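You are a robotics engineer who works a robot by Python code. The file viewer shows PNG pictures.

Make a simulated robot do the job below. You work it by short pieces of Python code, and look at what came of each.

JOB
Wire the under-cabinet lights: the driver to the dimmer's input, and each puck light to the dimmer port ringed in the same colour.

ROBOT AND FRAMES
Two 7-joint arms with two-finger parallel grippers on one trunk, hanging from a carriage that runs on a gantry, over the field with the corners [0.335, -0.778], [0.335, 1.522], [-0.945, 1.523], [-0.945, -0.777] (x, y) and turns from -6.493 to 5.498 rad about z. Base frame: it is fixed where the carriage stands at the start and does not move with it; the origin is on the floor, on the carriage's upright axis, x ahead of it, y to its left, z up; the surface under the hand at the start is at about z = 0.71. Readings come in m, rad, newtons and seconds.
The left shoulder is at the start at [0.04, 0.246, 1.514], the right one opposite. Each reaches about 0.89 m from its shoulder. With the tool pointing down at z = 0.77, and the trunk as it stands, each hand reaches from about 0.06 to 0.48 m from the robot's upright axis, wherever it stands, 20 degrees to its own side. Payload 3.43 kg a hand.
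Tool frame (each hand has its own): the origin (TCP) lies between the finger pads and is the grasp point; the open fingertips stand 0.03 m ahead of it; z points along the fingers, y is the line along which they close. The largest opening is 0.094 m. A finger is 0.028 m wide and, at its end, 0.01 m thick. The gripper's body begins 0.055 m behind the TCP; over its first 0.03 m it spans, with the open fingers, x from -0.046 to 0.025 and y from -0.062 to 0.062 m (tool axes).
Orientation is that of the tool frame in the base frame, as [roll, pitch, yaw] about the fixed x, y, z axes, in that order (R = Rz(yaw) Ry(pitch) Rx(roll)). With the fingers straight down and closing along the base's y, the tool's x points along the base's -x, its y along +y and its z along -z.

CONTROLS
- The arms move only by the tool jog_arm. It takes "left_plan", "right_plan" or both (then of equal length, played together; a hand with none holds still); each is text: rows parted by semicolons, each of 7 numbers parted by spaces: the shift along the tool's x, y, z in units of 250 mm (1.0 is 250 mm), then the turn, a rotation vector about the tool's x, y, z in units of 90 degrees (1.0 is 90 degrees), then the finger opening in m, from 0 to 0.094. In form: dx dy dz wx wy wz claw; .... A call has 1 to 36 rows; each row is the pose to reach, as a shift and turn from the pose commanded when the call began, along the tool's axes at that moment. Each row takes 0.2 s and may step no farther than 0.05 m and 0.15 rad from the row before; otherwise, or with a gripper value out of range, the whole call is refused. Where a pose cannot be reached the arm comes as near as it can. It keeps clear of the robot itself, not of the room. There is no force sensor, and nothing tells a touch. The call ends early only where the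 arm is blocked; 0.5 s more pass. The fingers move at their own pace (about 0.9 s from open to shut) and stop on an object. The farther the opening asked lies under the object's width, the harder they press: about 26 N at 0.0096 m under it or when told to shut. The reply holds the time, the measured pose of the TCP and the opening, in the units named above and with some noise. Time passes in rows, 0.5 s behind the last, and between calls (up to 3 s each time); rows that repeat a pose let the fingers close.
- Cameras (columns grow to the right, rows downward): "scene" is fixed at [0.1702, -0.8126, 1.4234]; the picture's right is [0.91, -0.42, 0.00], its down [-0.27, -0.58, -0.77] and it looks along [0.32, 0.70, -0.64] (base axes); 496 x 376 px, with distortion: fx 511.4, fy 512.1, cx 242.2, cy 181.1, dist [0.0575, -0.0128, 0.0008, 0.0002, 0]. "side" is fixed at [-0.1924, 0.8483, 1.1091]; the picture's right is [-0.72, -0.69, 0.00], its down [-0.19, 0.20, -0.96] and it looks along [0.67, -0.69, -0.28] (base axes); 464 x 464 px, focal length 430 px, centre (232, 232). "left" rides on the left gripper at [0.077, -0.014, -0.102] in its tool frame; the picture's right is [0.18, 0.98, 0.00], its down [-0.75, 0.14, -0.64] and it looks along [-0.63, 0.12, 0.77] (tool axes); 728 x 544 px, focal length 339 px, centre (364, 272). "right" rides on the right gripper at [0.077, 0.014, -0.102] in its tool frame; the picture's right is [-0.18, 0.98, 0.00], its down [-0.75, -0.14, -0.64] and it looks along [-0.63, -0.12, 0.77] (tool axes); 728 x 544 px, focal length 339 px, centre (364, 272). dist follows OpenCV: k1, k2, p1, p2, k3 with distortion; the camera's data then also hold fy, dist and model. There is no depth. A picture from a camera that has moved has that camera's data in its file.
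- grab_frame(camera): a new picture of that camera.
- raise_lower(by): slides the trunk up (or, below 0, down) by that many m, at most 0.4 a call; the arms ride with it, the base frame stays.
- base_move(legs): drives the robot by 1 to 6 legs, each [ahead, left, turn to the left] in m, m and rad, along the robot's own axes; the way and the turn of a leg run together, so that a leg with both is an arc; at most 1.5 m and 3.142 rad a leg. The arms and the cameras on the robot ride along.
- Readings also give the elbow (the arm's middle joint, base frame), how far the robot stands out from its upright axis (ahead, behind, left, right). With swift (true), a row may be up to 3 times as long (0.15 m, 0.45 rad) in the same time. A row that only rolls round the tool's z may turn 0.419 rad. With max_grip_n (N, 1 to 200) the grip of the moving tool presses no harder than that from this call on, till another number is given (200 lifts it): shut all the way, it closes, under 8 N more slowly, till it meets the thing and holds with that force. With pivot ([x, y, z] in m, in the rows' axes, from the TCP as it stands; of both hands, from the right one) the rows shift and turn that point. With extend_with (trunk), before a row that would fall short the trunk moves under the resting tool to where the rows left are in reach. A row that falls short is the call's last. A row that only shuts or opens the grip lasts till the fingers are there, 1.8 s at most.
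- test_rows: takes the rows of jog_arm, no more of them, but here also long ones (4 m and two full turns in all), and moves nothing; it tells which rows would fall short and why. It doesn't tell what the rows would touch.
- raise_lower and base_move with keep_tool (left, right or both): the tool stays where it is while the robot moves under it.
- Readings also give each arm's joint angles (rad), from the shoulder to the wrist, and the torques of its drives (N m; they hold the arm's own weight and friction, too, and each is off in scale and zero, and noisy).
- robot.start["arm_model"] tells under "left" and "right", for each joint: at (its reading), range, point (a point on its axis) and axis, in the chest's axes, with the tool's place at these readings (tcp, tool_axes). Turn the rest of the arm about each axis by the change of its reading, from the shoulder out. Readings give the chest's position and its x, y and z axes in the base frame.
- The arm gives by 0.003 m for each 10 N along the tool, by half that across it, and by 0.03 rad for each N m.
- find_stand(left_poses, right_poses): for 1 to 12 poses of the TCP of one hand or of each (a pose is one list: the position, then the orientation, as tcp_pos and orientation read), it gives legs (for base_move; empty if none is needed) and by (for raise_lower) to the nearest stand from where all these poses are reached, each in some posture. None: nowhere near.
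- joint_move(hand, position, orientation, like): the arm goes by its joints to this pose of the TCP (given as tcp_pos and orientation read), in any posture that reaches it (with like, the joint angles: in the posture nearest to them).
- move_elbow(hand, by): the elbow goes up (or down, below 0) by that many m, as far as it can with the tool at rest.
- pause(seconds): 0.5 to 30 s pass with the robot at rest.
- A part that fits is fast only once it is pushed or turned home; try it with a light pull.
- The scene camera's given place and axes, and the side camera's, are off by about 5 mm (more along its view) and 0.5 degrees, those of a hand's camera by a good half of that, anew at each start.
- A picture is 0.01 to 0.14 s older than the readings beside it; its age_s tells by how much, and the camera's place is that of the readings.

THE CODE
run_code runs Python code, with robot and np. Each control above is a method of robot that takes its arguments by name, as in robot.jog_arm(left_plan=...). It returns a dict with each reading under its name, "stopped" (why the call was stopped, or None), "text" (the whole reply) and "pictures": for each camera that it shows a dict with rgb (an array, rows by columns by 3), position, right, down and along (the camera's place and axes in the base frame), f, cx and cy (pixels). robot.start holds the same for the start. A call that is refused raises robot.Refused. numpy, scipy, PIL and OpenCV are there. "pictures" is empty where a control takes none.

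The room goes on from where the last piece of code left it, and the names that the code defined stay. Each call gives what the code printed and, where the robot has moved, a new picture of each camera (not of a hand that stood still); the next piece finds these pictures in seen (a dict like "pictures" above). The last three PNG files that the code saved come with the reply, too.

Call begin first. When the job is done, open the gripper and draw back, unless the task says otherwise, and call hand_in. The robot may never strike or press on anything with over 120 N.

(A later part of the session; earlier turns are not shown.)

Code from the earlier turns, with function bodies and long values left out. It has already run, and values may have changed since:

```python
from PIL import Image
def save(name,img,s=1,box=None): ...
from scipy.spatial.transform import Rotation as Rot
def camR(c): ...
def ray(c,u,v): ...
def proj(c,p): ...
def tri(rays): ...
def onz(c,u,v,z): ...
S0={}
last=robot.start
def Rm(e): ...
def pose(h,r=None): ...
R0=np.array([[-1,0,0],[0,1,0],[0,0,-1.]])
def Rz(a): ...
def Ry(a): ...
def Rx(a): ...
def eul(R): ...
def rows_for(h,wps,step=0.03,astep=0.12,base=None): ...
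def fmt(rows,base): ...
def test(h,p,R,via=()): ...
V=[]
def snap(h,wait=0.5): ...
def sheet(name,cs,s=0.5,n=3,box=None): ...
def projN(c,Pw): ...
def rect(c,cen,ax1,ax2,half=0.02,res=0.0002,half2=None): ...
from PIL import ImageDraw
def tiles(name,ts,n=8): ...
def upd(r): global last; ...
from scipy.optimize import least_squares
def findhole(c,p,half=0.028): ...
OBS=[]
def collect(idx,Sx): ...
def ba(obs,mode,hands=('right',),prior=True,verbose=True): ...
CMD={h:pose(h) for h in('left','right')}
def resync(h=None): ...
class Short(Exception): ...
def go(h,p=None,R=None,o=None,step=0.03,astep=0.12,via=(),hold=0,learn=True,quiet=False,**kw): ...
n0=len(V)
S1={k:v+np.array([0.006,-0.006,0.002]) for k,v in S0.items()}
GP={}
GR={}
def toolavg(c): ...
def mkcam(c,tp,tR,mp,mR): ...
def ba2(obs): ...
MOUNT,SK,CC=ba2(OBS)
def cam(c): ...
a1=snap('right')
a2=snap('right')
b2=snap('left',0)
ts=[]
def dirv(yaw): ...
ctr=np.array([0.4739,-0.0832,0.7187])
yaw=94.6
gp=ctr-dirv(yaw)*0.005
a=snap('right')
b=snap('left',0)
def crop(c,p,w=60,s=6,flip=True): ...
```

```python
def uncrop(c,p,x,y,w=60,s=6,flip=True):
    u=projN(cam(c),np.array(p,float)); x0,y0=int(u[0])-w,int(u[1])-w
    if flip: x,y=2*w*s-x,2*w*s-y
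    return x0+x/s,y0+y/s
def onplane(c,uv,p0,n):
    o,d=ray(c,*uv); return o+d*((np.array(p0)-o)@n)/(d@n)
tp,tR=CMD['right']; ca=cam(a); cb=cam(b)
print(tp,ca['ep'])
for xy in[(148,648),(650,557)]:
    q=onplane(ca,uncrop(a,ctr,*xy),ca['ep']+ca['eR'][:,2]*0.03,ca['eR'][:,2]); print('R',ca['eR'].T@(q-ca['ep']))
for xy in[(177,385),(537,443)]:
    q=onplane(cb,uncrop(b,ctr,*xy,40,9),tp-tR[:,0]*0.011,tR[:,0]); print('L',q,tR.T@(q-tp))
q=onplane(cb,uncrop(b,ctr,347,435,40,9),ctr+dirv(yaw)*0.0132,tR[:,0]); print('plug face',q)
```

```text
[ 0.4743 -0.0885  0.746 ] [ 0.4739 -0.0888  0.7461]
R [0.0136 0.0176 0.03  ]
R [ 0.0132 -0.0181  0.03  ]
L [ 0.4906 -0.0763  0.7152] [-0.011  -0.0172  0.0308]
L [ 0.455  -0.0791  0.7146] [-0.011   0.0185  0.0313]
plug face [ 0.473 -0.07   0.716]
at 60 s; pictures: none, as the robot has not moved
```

```python
go('right',CMD['right'][0]+[0,0,-0.0045],step=0.003)
a=snap('right'); b=snap('left',0)
tiles('a.png',[('right',crop(a,ctr)),('left',crop(b,ctr,40,9))],2)
print(last['right_joint torques'])
```

```text
right at [ 0.4744 -0.0878  0.7411] err [ 0.1  0.7 -0.4] mm [ 0.   -0.12  0.07] deg open 0.0341
[12.74, -4.32, 1.66, 6.15, 0.08, -0.04, -0.09]
at 62 s; pictures: scene, right, side, a.png
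```

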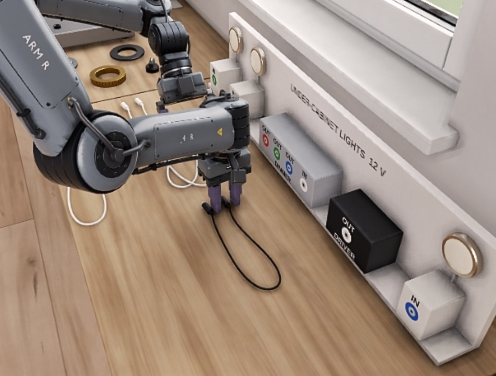

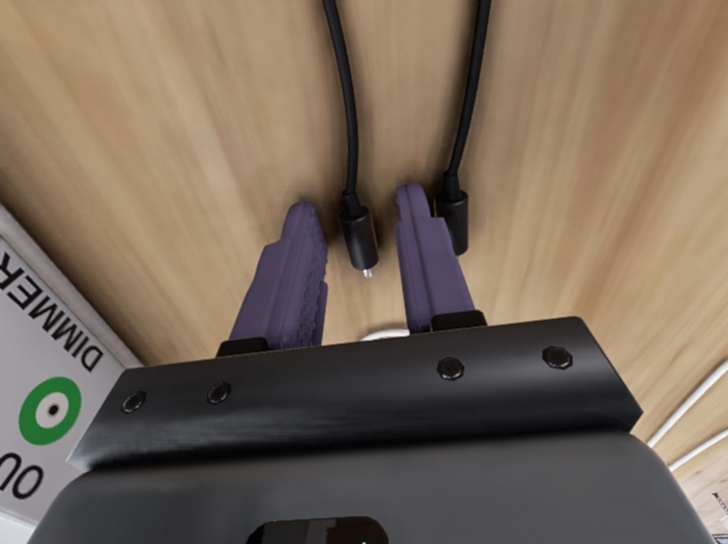

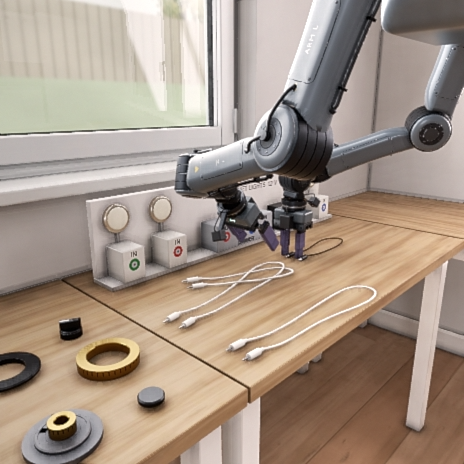

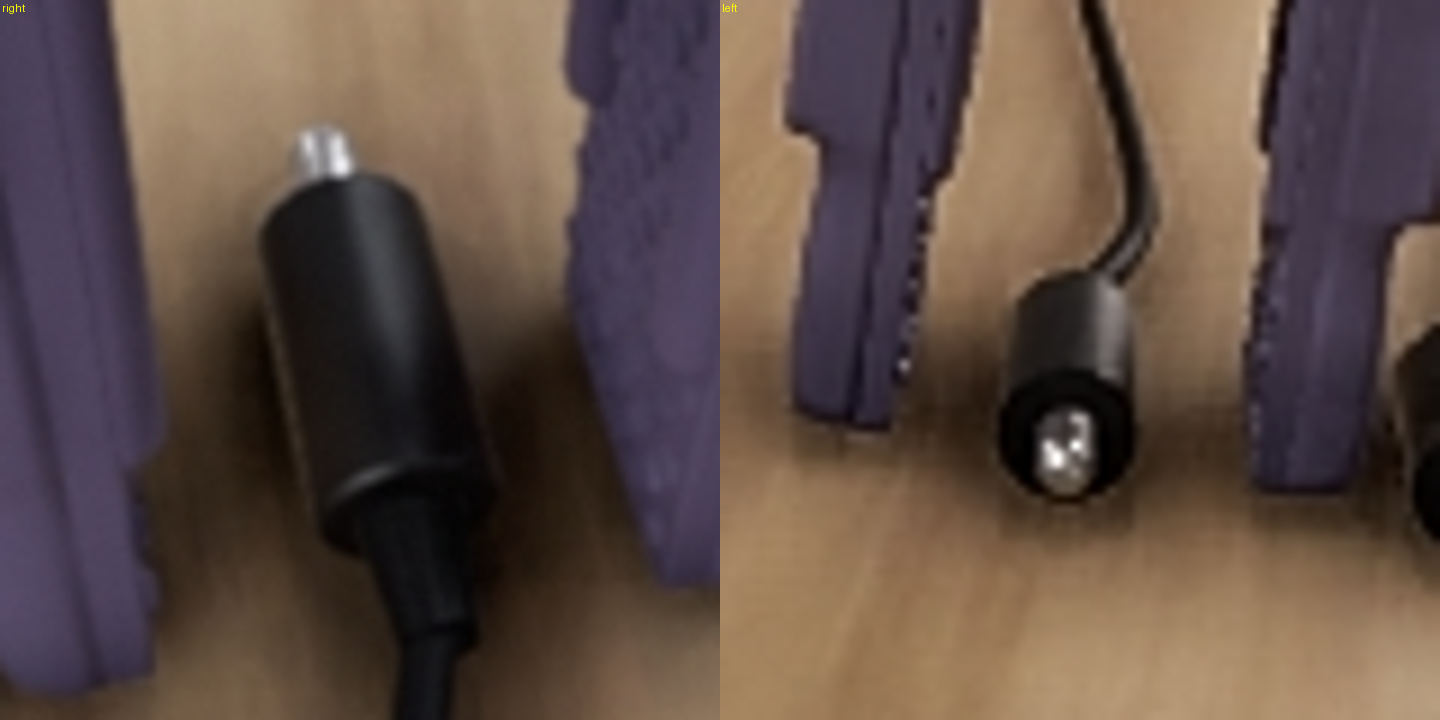

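```python
go('right',o=0.0,hold=5)
a=snap('right'); b=snap('left',0)
go('right',CMD['right'][0]+[0,0,0.05],step=0.012)
a2=snap('right'); b2=snap('left',0)
c2=ctr+[0,0,0.05]
tiles('a.png',[('right',crop(a,ctr,50,6)),('left',crop(b,ctr,30,10)),('right',crop(a2,c2,50,6)),('left',crop(b2,c2,30,10))],2)
```

```text
right at [ 0.4745 -0.0878  0.7413] err [ 0.2  0.7 -0.2] mm [-0.05 -0.18  0.18] deg open 0.0124
right at [ 0.4749 -0.0889  0.7903] err [ 0.6 -0.4 -1.2] mm [-0.05 -0.18  0.18] deg open 0.0124
at 66 s; pictures: scene, right, side, a.png
```

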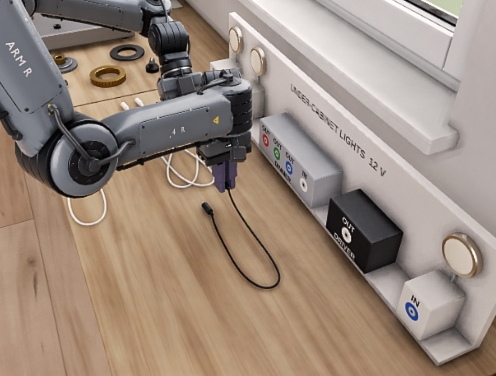

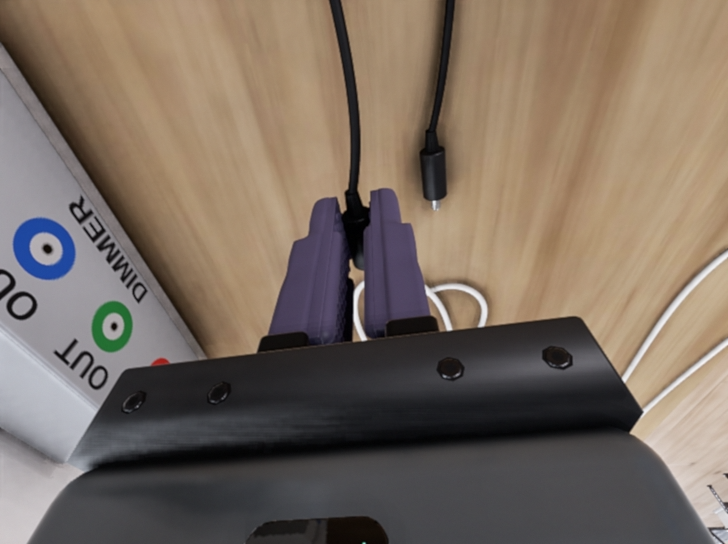

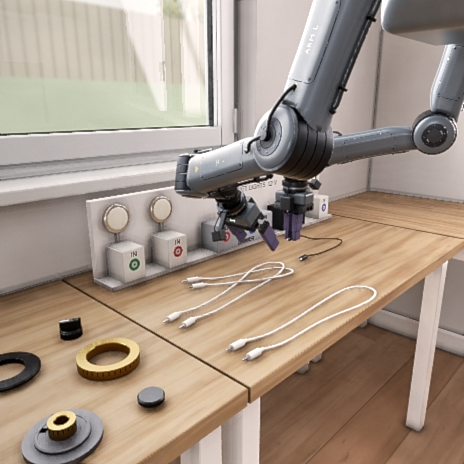

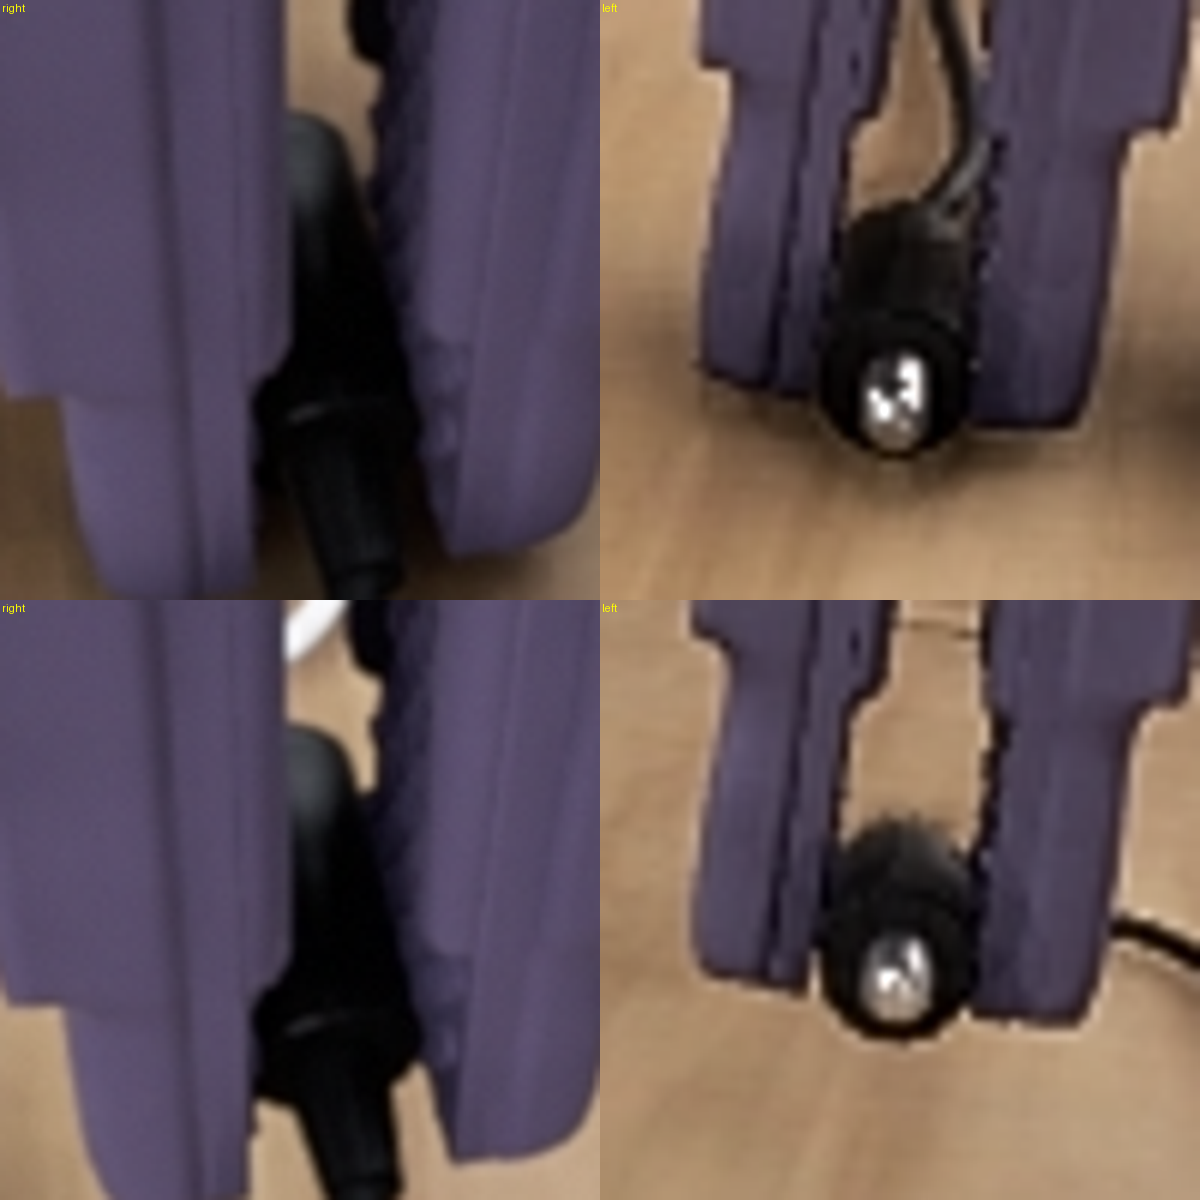

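```python
go('right',[0.56,-0.303,0.787],R0,via=[([0.52,-0.13,0.80],Rz(55)@R0),([0.55,-0.22,0.80],Rz(15)@R0)],step=0.02,astep=0.1)
test('left',[0.54,-0.17,0.79],Rz(-80)@Ry(-45)@R0)
test('left',[0.54,-0.17,0.79],Rz(-60)@Ry(-45)@R0)
```

```text
right at [ 0.5605 -0.3025  0.7884] err [0.5 0.5 1.4] mm [0.09 0.23 0.26] deg open 0.0124
left [ 0.54 -0.17  0.79] every row is in reach
left [ 0.54 -0.17  0.79] every row is in reach
at 70 s; pictures: scene, right, side
```

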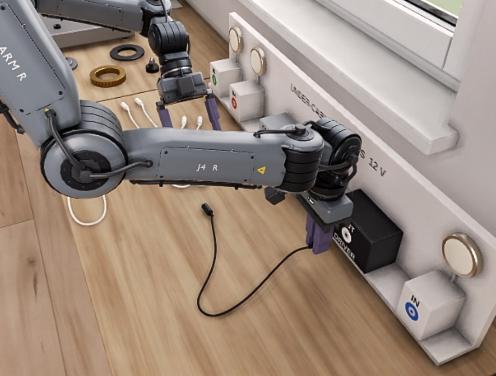

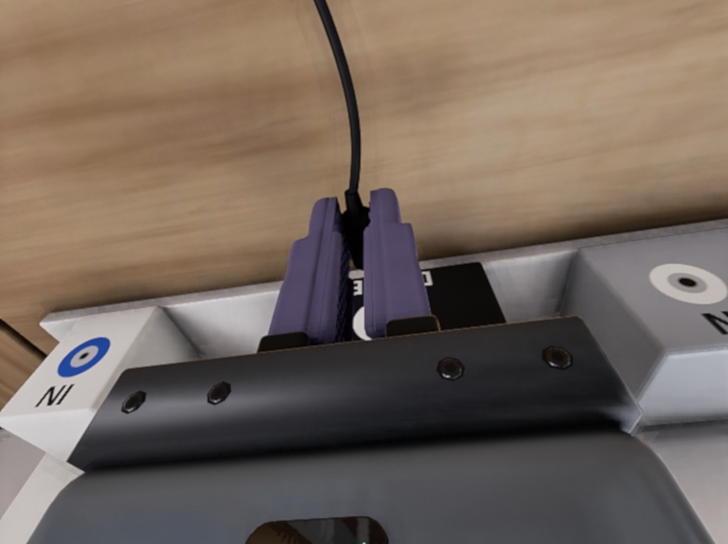

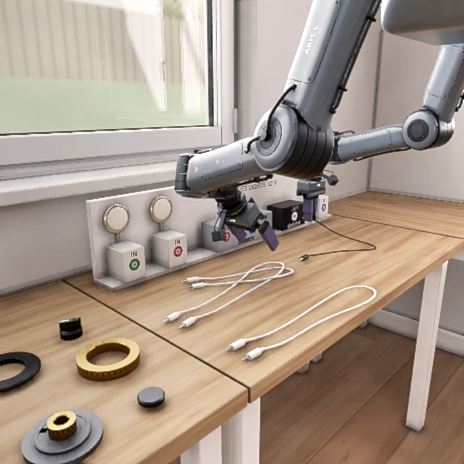

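```python
RO=Rz(-90)@Ry(-42)@R0
go('left',[0.543,-0.19,0.785],RO,via=[([0.52,-0.05,0.80],RO)],step=0.02)
print(last['text'])
b=snap('left'); a=snap('right',0)
tiles('a.png',[('left',crop(b,[0.59,-0.303,0.762],60,8))],1)
```

```text
left at [ 0.5428 -0.1903  0.785 ] err [-0.2 -0.3  0. ] mm [ 0.06 -0.03  0.09] deg open 0.0938
clock: 76.3
left_tcp_pos: [0.5428, -0.1903, 0.785]
left_orientation: [3.141, 0.732, 1.572]
left_opening: 0.0938
left_joint angles: [0.871, -0.316, -2.023, 0.356, -0.333, 0.424, 0.906]
left_joint torques: [24.72, -6.7, 2.41, 2.82, 0.78, 0.09, 0.17]
left_elbow: [0.3492, 0.1145, 1.1735]
right_tcp_pos: [0.5604, -0.3027, 0.7885]
right_orientation: [3.14, -0.004, -3.137]
right_opening: 0.0124
right_joint angles: [0.187, 0.077, 0.133, 1.239, -0.37, -1.428, 0.216]
right_joint torques: [13.43, 1.08, -0.36, 7.71, 0.0, -0.04, -0.09]
right_elbow: [0.2116, -0.2786, 1.0578]
left joints allow a turn about the tool's z of: [4.363, -0.349]
trunk travel left (down, up): [-0.538, 0.243]
robot x, y, heading: [0.0858, -0.0007, -0.004]
stands out: [0.527, 0.094, 0.319, 0.366]
chest position: [0.0808, -0.0004, 1.385]
chest axes: [[1.0, 0.0, 0.0], [0.0, 1.0, 0.0001], [0.0, -0.0001, 1.0]]
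at 77 s; pictures: scene, left, side, a.png
```

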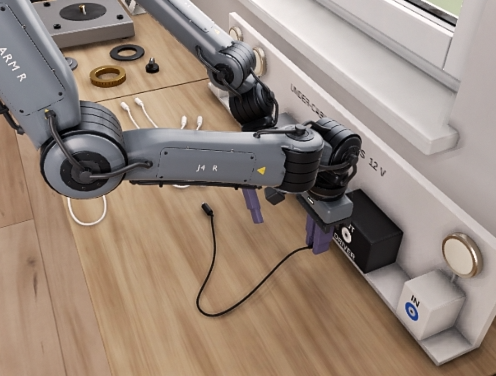

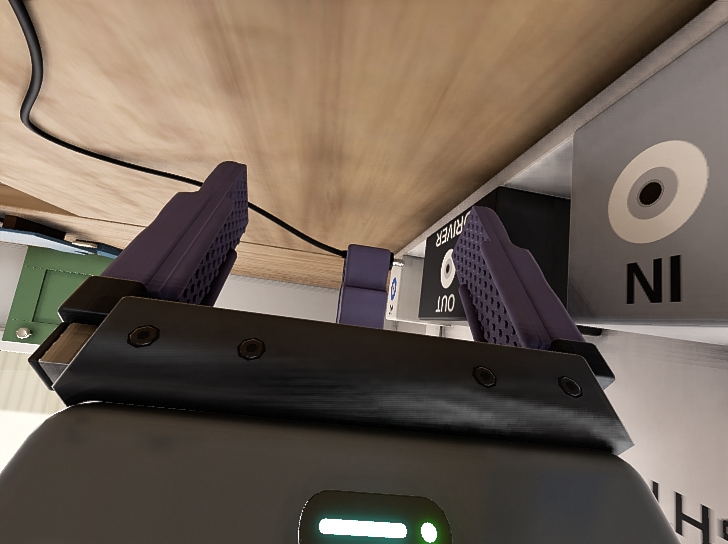

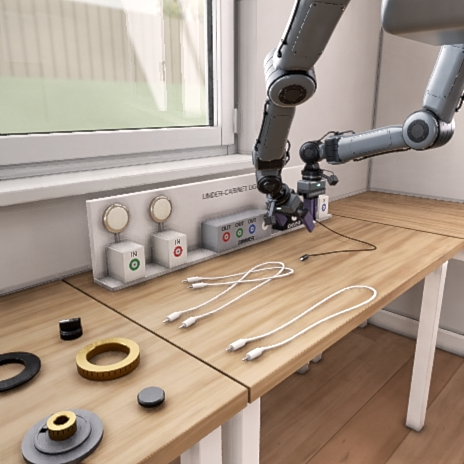

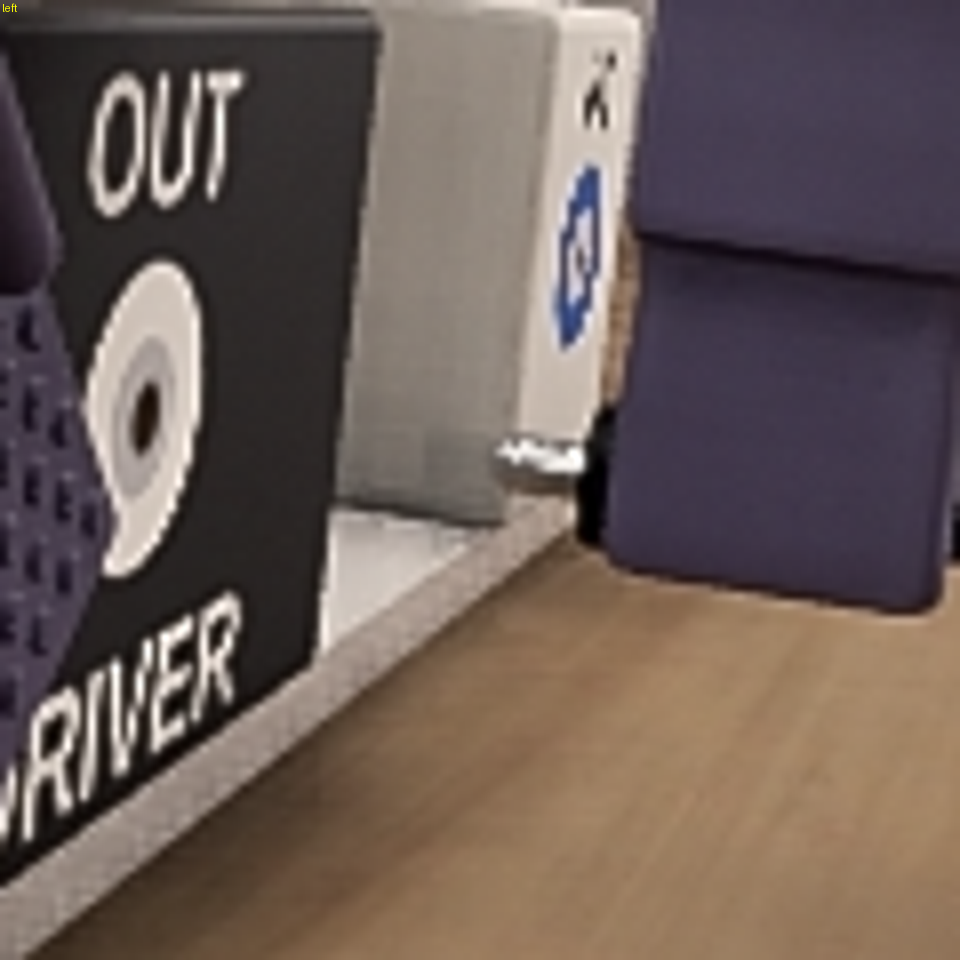

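```python
def localize(c,keys=None,verbose=True):
    c0=cam(c); ob=[]
    for k,p in SK.items():
        if keys and k not in keys: continue
        q=camR(c0).T@(p-c0['position'])
        if q[2]<0.03 or np.linalg.norm(q)>0.36: continue
        u=projN(c0,p)
        if 12<u[0]<716 and 10<u[1]<345:
            f=findhole(c0,p,0.014)
            if f and f[2]>60: ob.append((k,f[0]))
    mk=lambda x: mkcam(c,c0['ep']+x[:3],Rot.from_rotvec(x[3:]).as_matrix()@c0['eR'],*MOUNT[c['hand']])
    if not ob: 
        if verbose: print('no holes'); 
        return c0
    fn=lambda x: np.r_[np.concatenate([(projN(mk(x),SK[k])-u)/0.2 for k,u in ob]),x/np.array([7e-4]*3+[2e-3]*3)]
    s=least_squares(fn,np.zeros(6),x_scale=1e-3)
    if verbose: print(c['hand'],[k for k,_ in ob],'shift',np.round(s.x*1000,2),'res',np.round(s.fun[:-6]*0.2,2),'tcp',mk(s.x)['ep'],'rot',np.round(np.degrees(Rot.from_matrix(mk(s.x)['eR']@R0.T).as_rotvec()),2))
    return mk(s.x)
def sideview(c,sock,x0=-0.05,x1=0.015,hz=0.018,res=0.00005,y=None):
    cen=np.array([sock[0]+(x0+x1)/2,sock[1] if y is None else y,sock[2]])
    im=Image.fromarray(rect(c,cen,[1,0,0],[0,0,-1],(x1-x0)/2,res,hz)); D=ImageDraw.Draw(im)
    for mm in range(int(x0*1000),int(x1*1000)+1):
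        X=(mm/1000-x0)/res
        D.line([(X,0),(X,22 if mm%5==0 else 10)],fill=(0,255,0))
        if mm%5==0: D.text((X+2,22),str(mm),fill=(0,255,0)); [D.point((X,yy),fill=(0,255,0)) for yy in range(0,im.height,8)]
    for mm in range(-int(hz*1000),int(hz*1000)+1):
        Y=(hz-mm/1000)/res
        D.line([(0,Y),(22 if mm%5==0 else 10,Y)],fill=(0,255,0))
        if mm%5==0: D.text((24,Y-4),str(mm),fill=(0,255,0)); [D.point((xx,Y),fill=(0,255,0)) for xx in range(0,im.width,8 if mm else 3)]
    return np.array(im)
ca=localize(a); cb=localize(b); print(CMD['right'][0],np.degrees(Rot.from_matrix(CMD['right'][1]@R0.T).as_rotvec()))
tiles('a.png',[('',sideview(cb,SK['drv'],-0.07,0.01))],1)
```

```text
no holes
left ['di', 'drv'] shift [-0.33 -0.53 -0.27  0.71  0.23 -0.13] res [-0.01  0.01  0.01 -0.04] tcp [ 0.5429 -0.1911  0.785 ] rot [-32.68 -32.79 -85.52]
[ 0.5601 -0.3029  0.7873] [0.0181 0.0459 0.0526]
at 77 s; pictures: a.png
```

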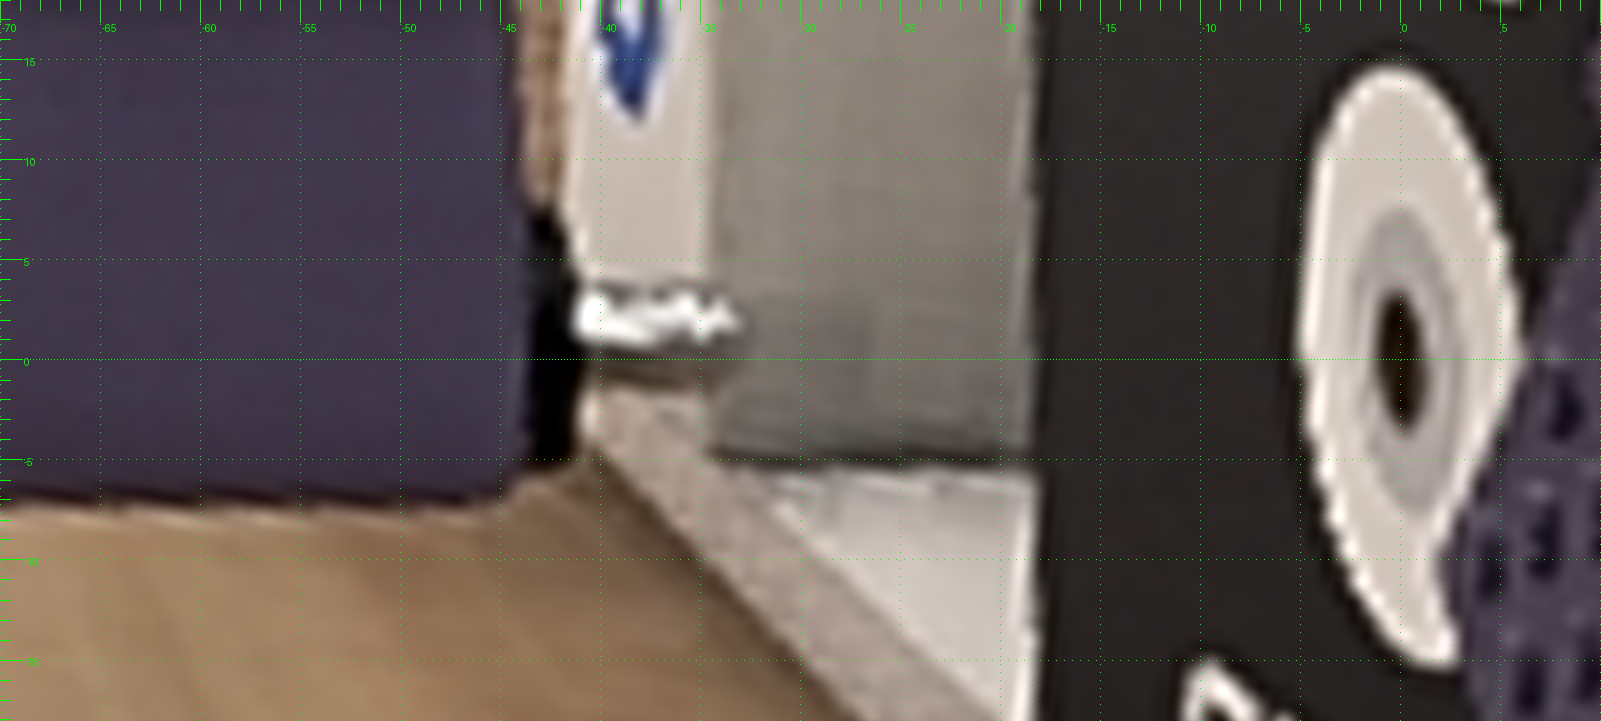

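```python
def localize(c,keys=None,verbose=True):
    c0=cam(c); ob=[]
    for k,p in SK.items():
        if keys and k not in keys: continue
        q=camR(c0).T@(p-c0['position'])
        if q[2]<0.03 or np.linalg.norm(q)>0.36: continue
        u=projN(c0,p)
        if 12<u[0]<716 and 10<u[1]<400:
            f=findhole(c0,p,0.014)
            if f and f[2]>35: ob.append((k,f[0]))
    mk=lambda x: mkcam(c,c0['ep']+x[:3],Rot.from_rotvec(x[3:]).as_matrix()@c0['eR'],*MOUNT[c['hand']])
    if not ob: 
        if verbose: print('no holes'); 
        return c0
    fn=lambda x: np.r_[np.concatenate([(projN(mk(x),SK[k])-u)/0.2 for k,u in ob]),x/np.array([7e-4]*3+[2e-3]*3)]
    s=least_squares(fn,np.zeros(6),x_scale=1e-3)
    if verbose: print(c['hand'],[k for k,_ in ob],'shift',np.round(s.x*1000,2),'res',np.round(s.fun[:-6]*0.2,2),'tcp',mk(s.x)['ep'],'rot',np.round(np.degrees(Rot.from_matrix(mk(s.x)['eR']@R0.T).as_rotvec()),2))
    return mk(s.x)
def faceview(c,sock,half=0.018,res=0.00005):
    im=Image.fromarray(rect(c,sock,[0,-1,0],[0,0,-1],half,res)); D=ImageDraw.Draw(im); n=im.width/2
    for r_ in(0.00725,0.0142):
        for t in np.arange(0,360,3): D.point((n+r_/res*np.cos(np.radians(t)),n+r_/res*np.sin(np.radians(t))),fill=(0,255,0))
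    D.line([(n-10,n),(n+10,n)],fill=(0,255,0));D.line([(n,n-10),(n,n+10)],fill=(0,255,0))
    return np.array(im)
def nudge(h,d,**kw): return go(h,CMD[h][0]+np.array(d)/1000,learn=False,**kw)
ca=localize(a)
nudge('right',[27,0,-0.9],step=0.008)
a=snap('right'); b=snap('left',0)
ca=localize(a); cb=localize(b,['di'])
tiles('a.png',[('',sideview(cb,SK['drv'],-0.026,0.01)),('',faceview(ca,SK['drv']))],2)
```

```text
right ['pb'] shift [ 0.08  0.33 -0.43  0.69  0.19  0.29] res [ 0.02 -0.01] tcp [ 0.5607 -0.3027  0.7876] rot [0.1  0.22 0.36]
right at [ 0.5869 -0.3012  0.7851] err [-0.2  1.7 -1.3] mm [-0.04  0.18  0.21] deg open 0.0124
right ['pb'] shift [ 0.02 -0.15  0.25 -0.4  -0.07 -0.01] res [-0.01  0.01] tcp [ 0.5871 -0.3015  0.786 ] rot [0.01 0.23 0.3 ]
left ['di'] shift [-0.45 -0.39 -0.17 -0.13  0.19 -0.1 ] res [-0.01 -0.  ] tcp [ 0.5427 -0.1911  0.7851] rot [-32.71 -32.83 -85.51]
at 79 s; pictures: scene, right, side, a.png
```

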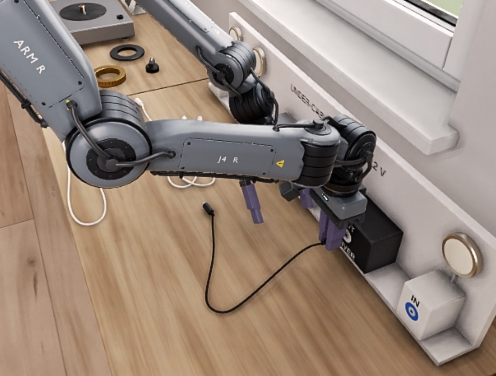

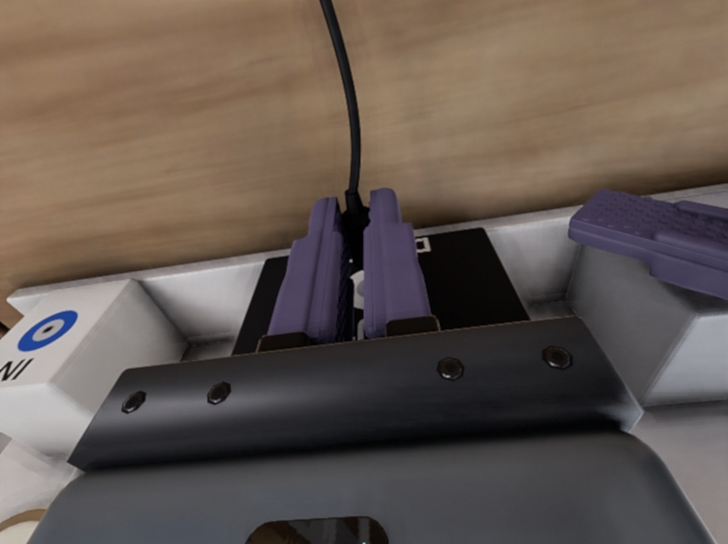

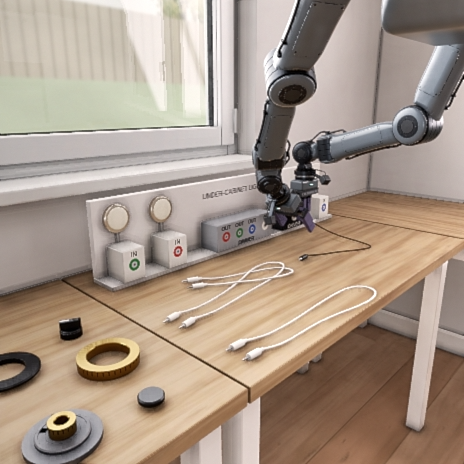

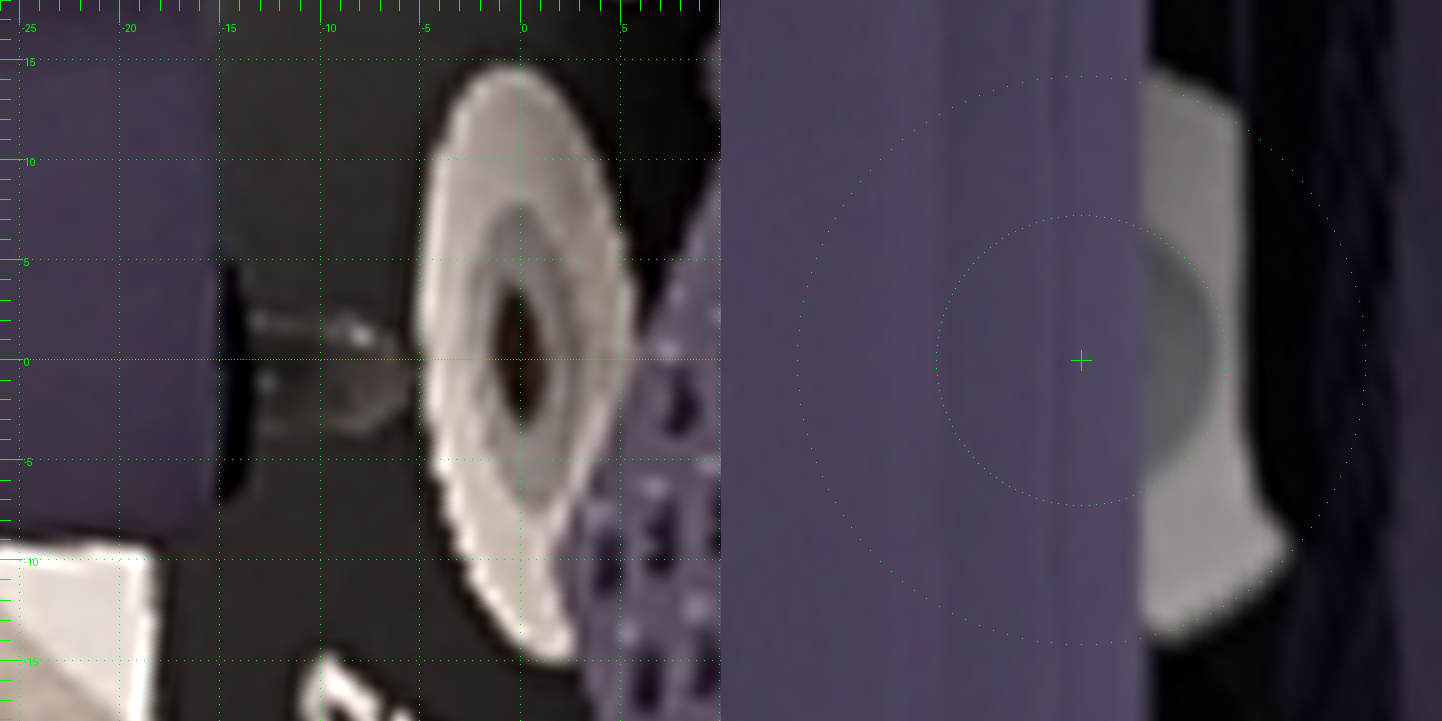

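```python
def look(h,ob,k,keys_o=None,keys_h=None,x0=-0.026):
    global a,b,ca,cb
    a=snap(h); b=snap(ob,0)
    ca=localize(a,keys_h); cb=localize(b,keys_o)
    tiles('a.png',[('',sideview(cb,SK[k],x0,x0+0.036)),('',faceview(ca,SK[k]))],2)
    print('torq',last[h+'_joint torques'],'cmd',CMD[h][0])
nudge('right',[3.5,-1.0,0.8])
look('right','left','drv',['di'])
```

```text
right at [ 0.5917 -0.3036  0.7862] err [ 1.1  0.3 -1. ] mm [0.07 0.18 0.21] deg open 0.0124
right ['pb'] shift [-0.21 -0.01 -0.16  0.24  0.08 -0.31] res [-0.   -0.01] tcp [ 0.5915 -0.3047  0.7858] rot [0.05 0.22 0.3 ]
left ['di'] shift [-0.44 -0.39 -0.16 -0.13  0.18 -0.1 ] res [-0.01 -0.  ] tcp [ 0.5427 -0.191   0.7851] rot [-32.71 -32.83 -85.51]
torq [15.12, 1.95, -0.9, 7.69, 0.03, 0.02, -0.08] cmd [ 0.5906 -0.3039  0.7872]
at 80 s; pictures: scene, right, side, a.png
```

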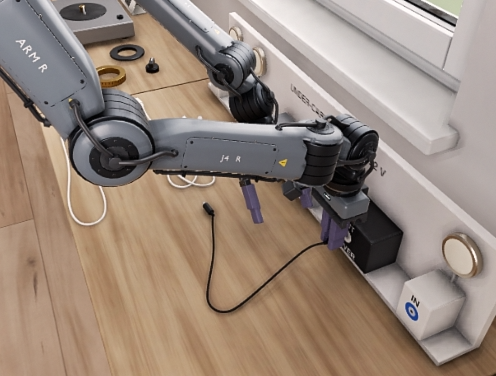

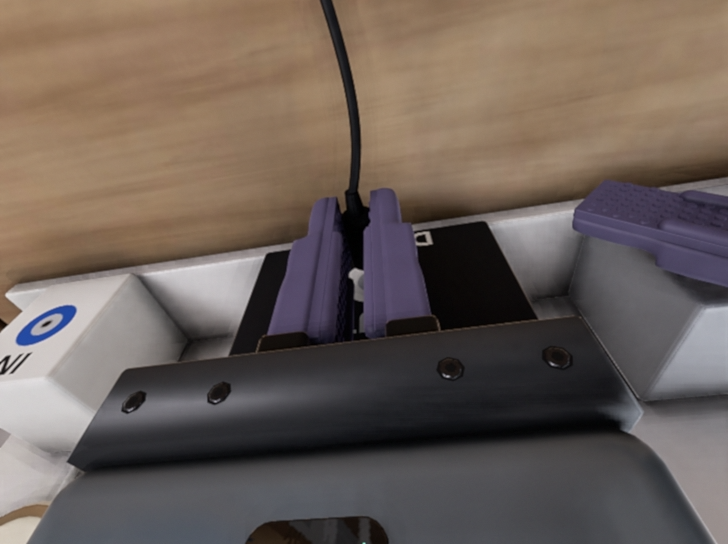

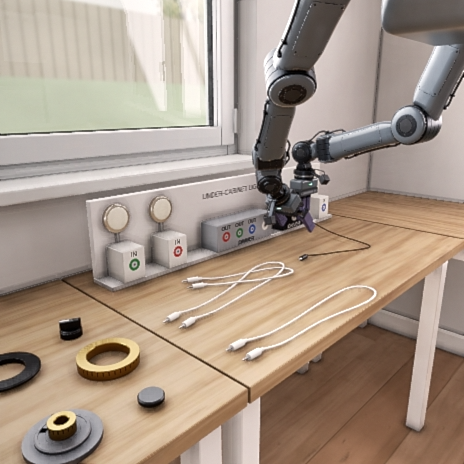

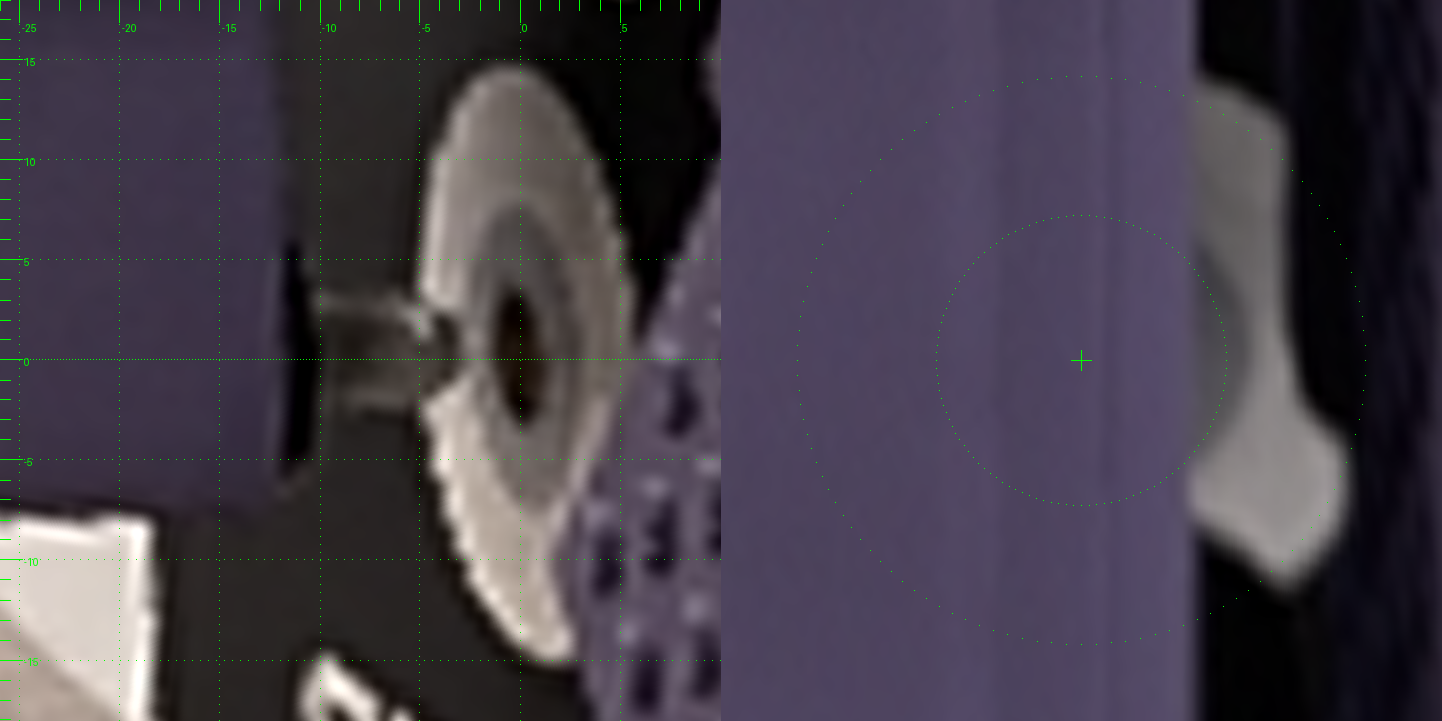

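```python
nudge('right',[0,0.6,0])
nudge('right',[5.5,0,0],step=0.002)
look('right','left','drv',['di'])
```

```text
right at [ 0.5905 -0.3019  0.7857] err [-0.1  1.4 -1.5] mm [-0.04  0.18  0.21] deg open 0.0124
right at [ 0.5943 -0.3031  0.7865] err [-1.8  0.2 -0.7] mm [-0.04  0.3   0.21] deg open 0.0124
right ['pb'] shift [-0.03  0.16 -0.28  0.44  0.06 -0.01] res [ 0.01 -0.01] tcp [ 0.5948 -0.303   0.7864] rot [0.05 0.41 0.28]
left ['di'] shift [-0.6  -0.78  0.21 -0.07 -0.03 -0.3 ] res [-0.02  0.01] tcp [ 0.5422 -0.1912  0.7849] rot [-32.68 -32.78 -85.57]
torq [17.38, 1.34, -1.67, 7.96, -0.05, 0.37, -0.09] cmd [ 0.5961 -0.3033  0.7872]
at 81 s; pictures: scene, right, side, a.png
```

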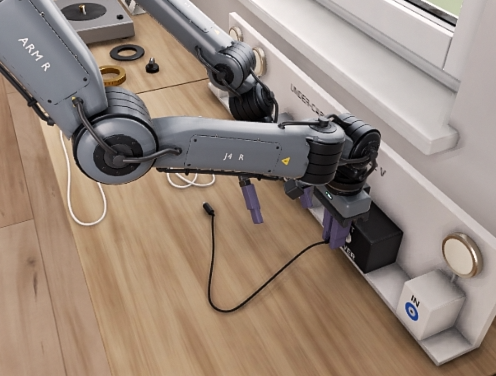

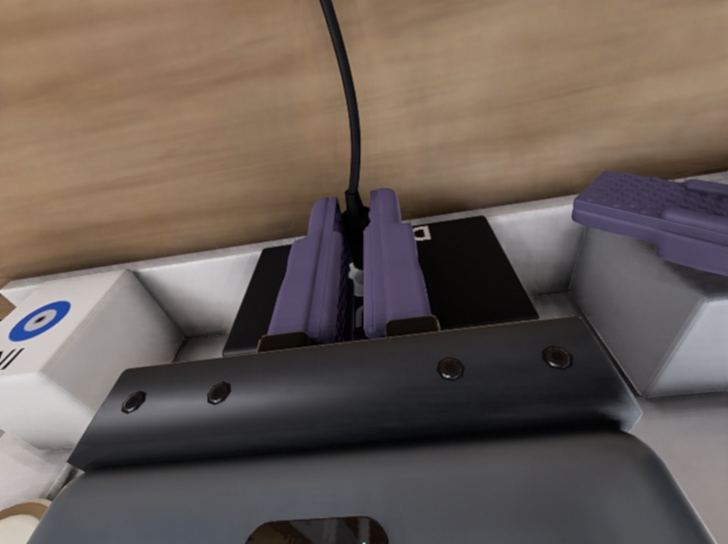

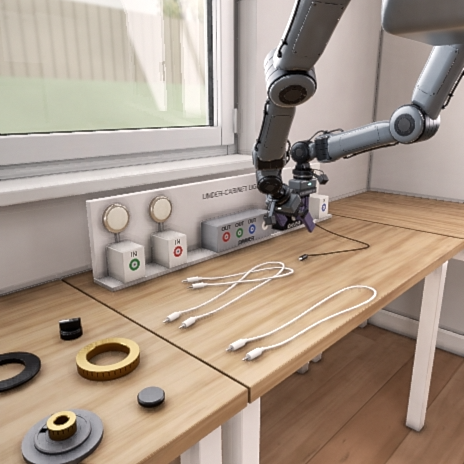

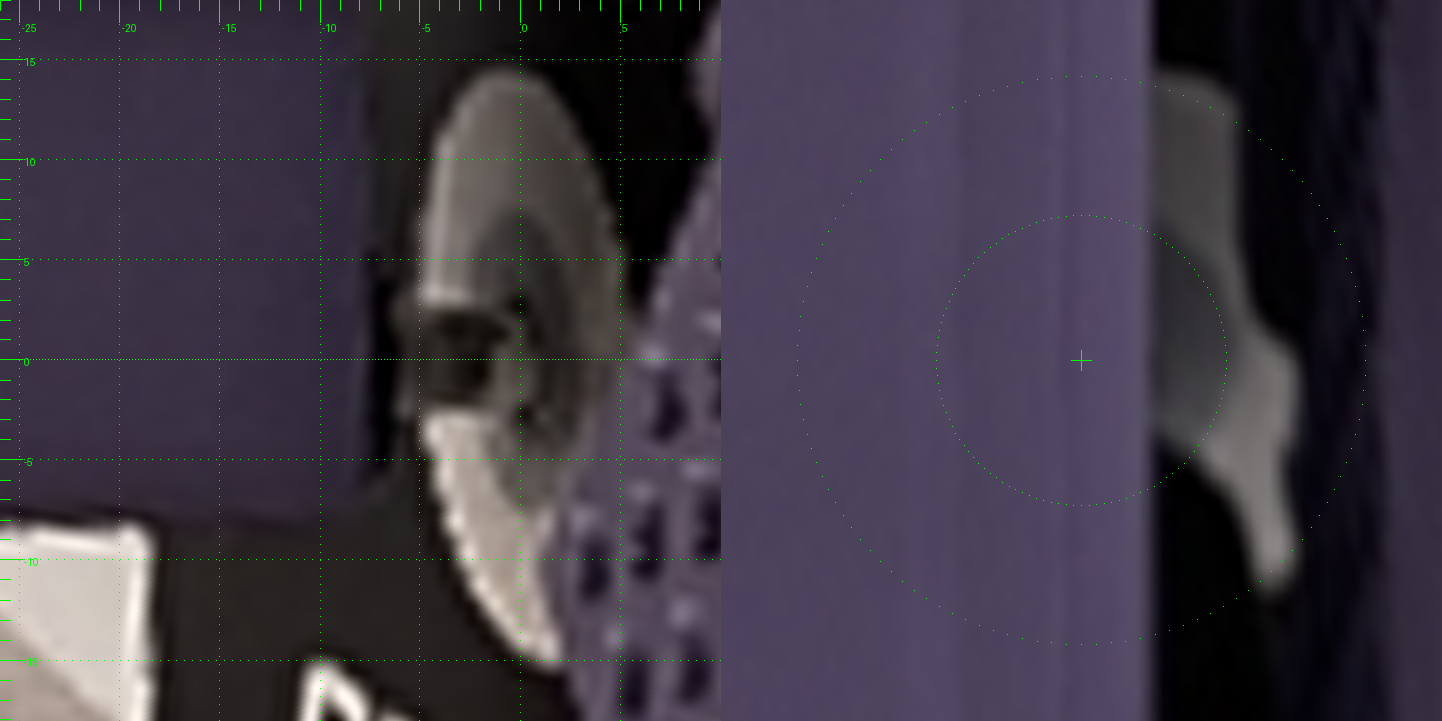

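```python
nudge('right',[3,0,0],step=0.0015)
look('right','left','drv',['di'])
```

```text
right at [ 0.5968 -0.3035  0.7874] err [-2.3 -0.2  0.2] mm [0.07 0.3  0.27] deg open 0.0124
right ['pb'] shift [-0.04 -0.01 -0.01  0.01  0.01 -0.06] res [-0. -0.] tcp [ 0.5972 -0.3031  0.7864] rot [0.09 0.45 0.33]
left ['di'] shift [ 0.57 -0.14  1.35  0.44 -0.97 -0.29] res [0.01 0.03] tcp [ 0.5421 -0.1917  0.7842] rot [-32.63 -32.8  -85.55]
torq [18.59, 1.37, -0.62, 8.18, 0.22, 0.99, -0.05] cmd [ 0.5991 -0.3033  0.7872]
at 83 s; pictures: scene, side, a.png
```

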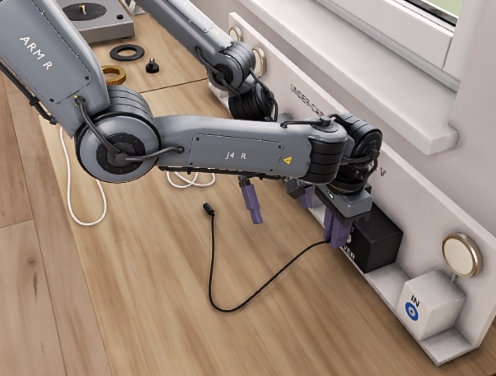

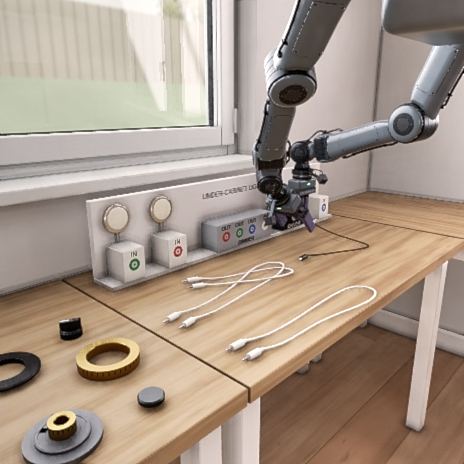

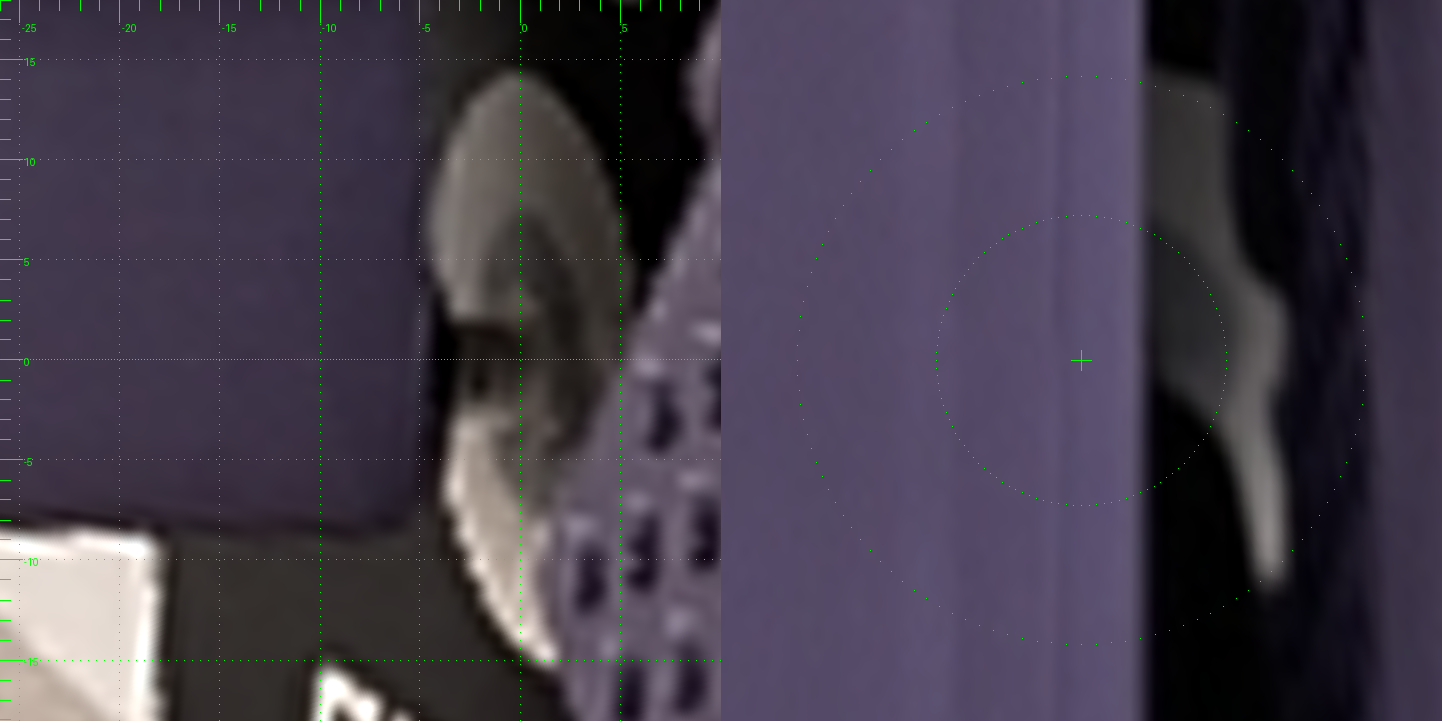

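```python
for i in range(3):
    nudge('right',[2,0,0]); print(last['right_joint torques'])
look('right','left','drv',['di'])
```

```text
right at [ 0.5987 -0.3037  0.7868] err [-2.4 -0.4 -0.4] mm [0.01 0.64 0.27] deg open 0.0124
[19.22, 1.11, -0.51, 8.6, 0.25, 1.44, -0.01]
right at [ 0.5993 -0.302   0.787 ] err [-3.8  1.3 -0.2] mm [0.07 0.64 0.32] deg open 0.0124
[19.26, 2.04, -0.1, 9.11, 0.29, 1.89, -0.14]
right at [ 0.6021 -0.3016  0.7866] err [-3.   1.7 -0.6] mm [-0.05  0.58  0.27] deg open 0.0124
[20.44, 1.63, -1.33, 8.14, 0.37, 1.83, -0.1]
right ['pb'] shift [-0.78 -0.48  0.16 -0.33  0.13 -1.22] res [-0.03 -0.02] tcp [ 0.6014 -0.3029  0.7862] rot [-0.03  0.64  0.3 ]
left ['di'] shift [ 0.06 -0.43  0.87  0.22 -0.58 -0.3 ] res [-0.    0.02] tcp [ 0.5408 -0.1912  0.7845] rot [-32.74 -32.93 -85.51]
torq [19.72, 1.18, -0.36, 8.23, 0.27, 1.76, -0.04] cmd [ 0.6051 -0.3033  0.7872]
at 85 s; pictures: scene, right, side, a.png
```

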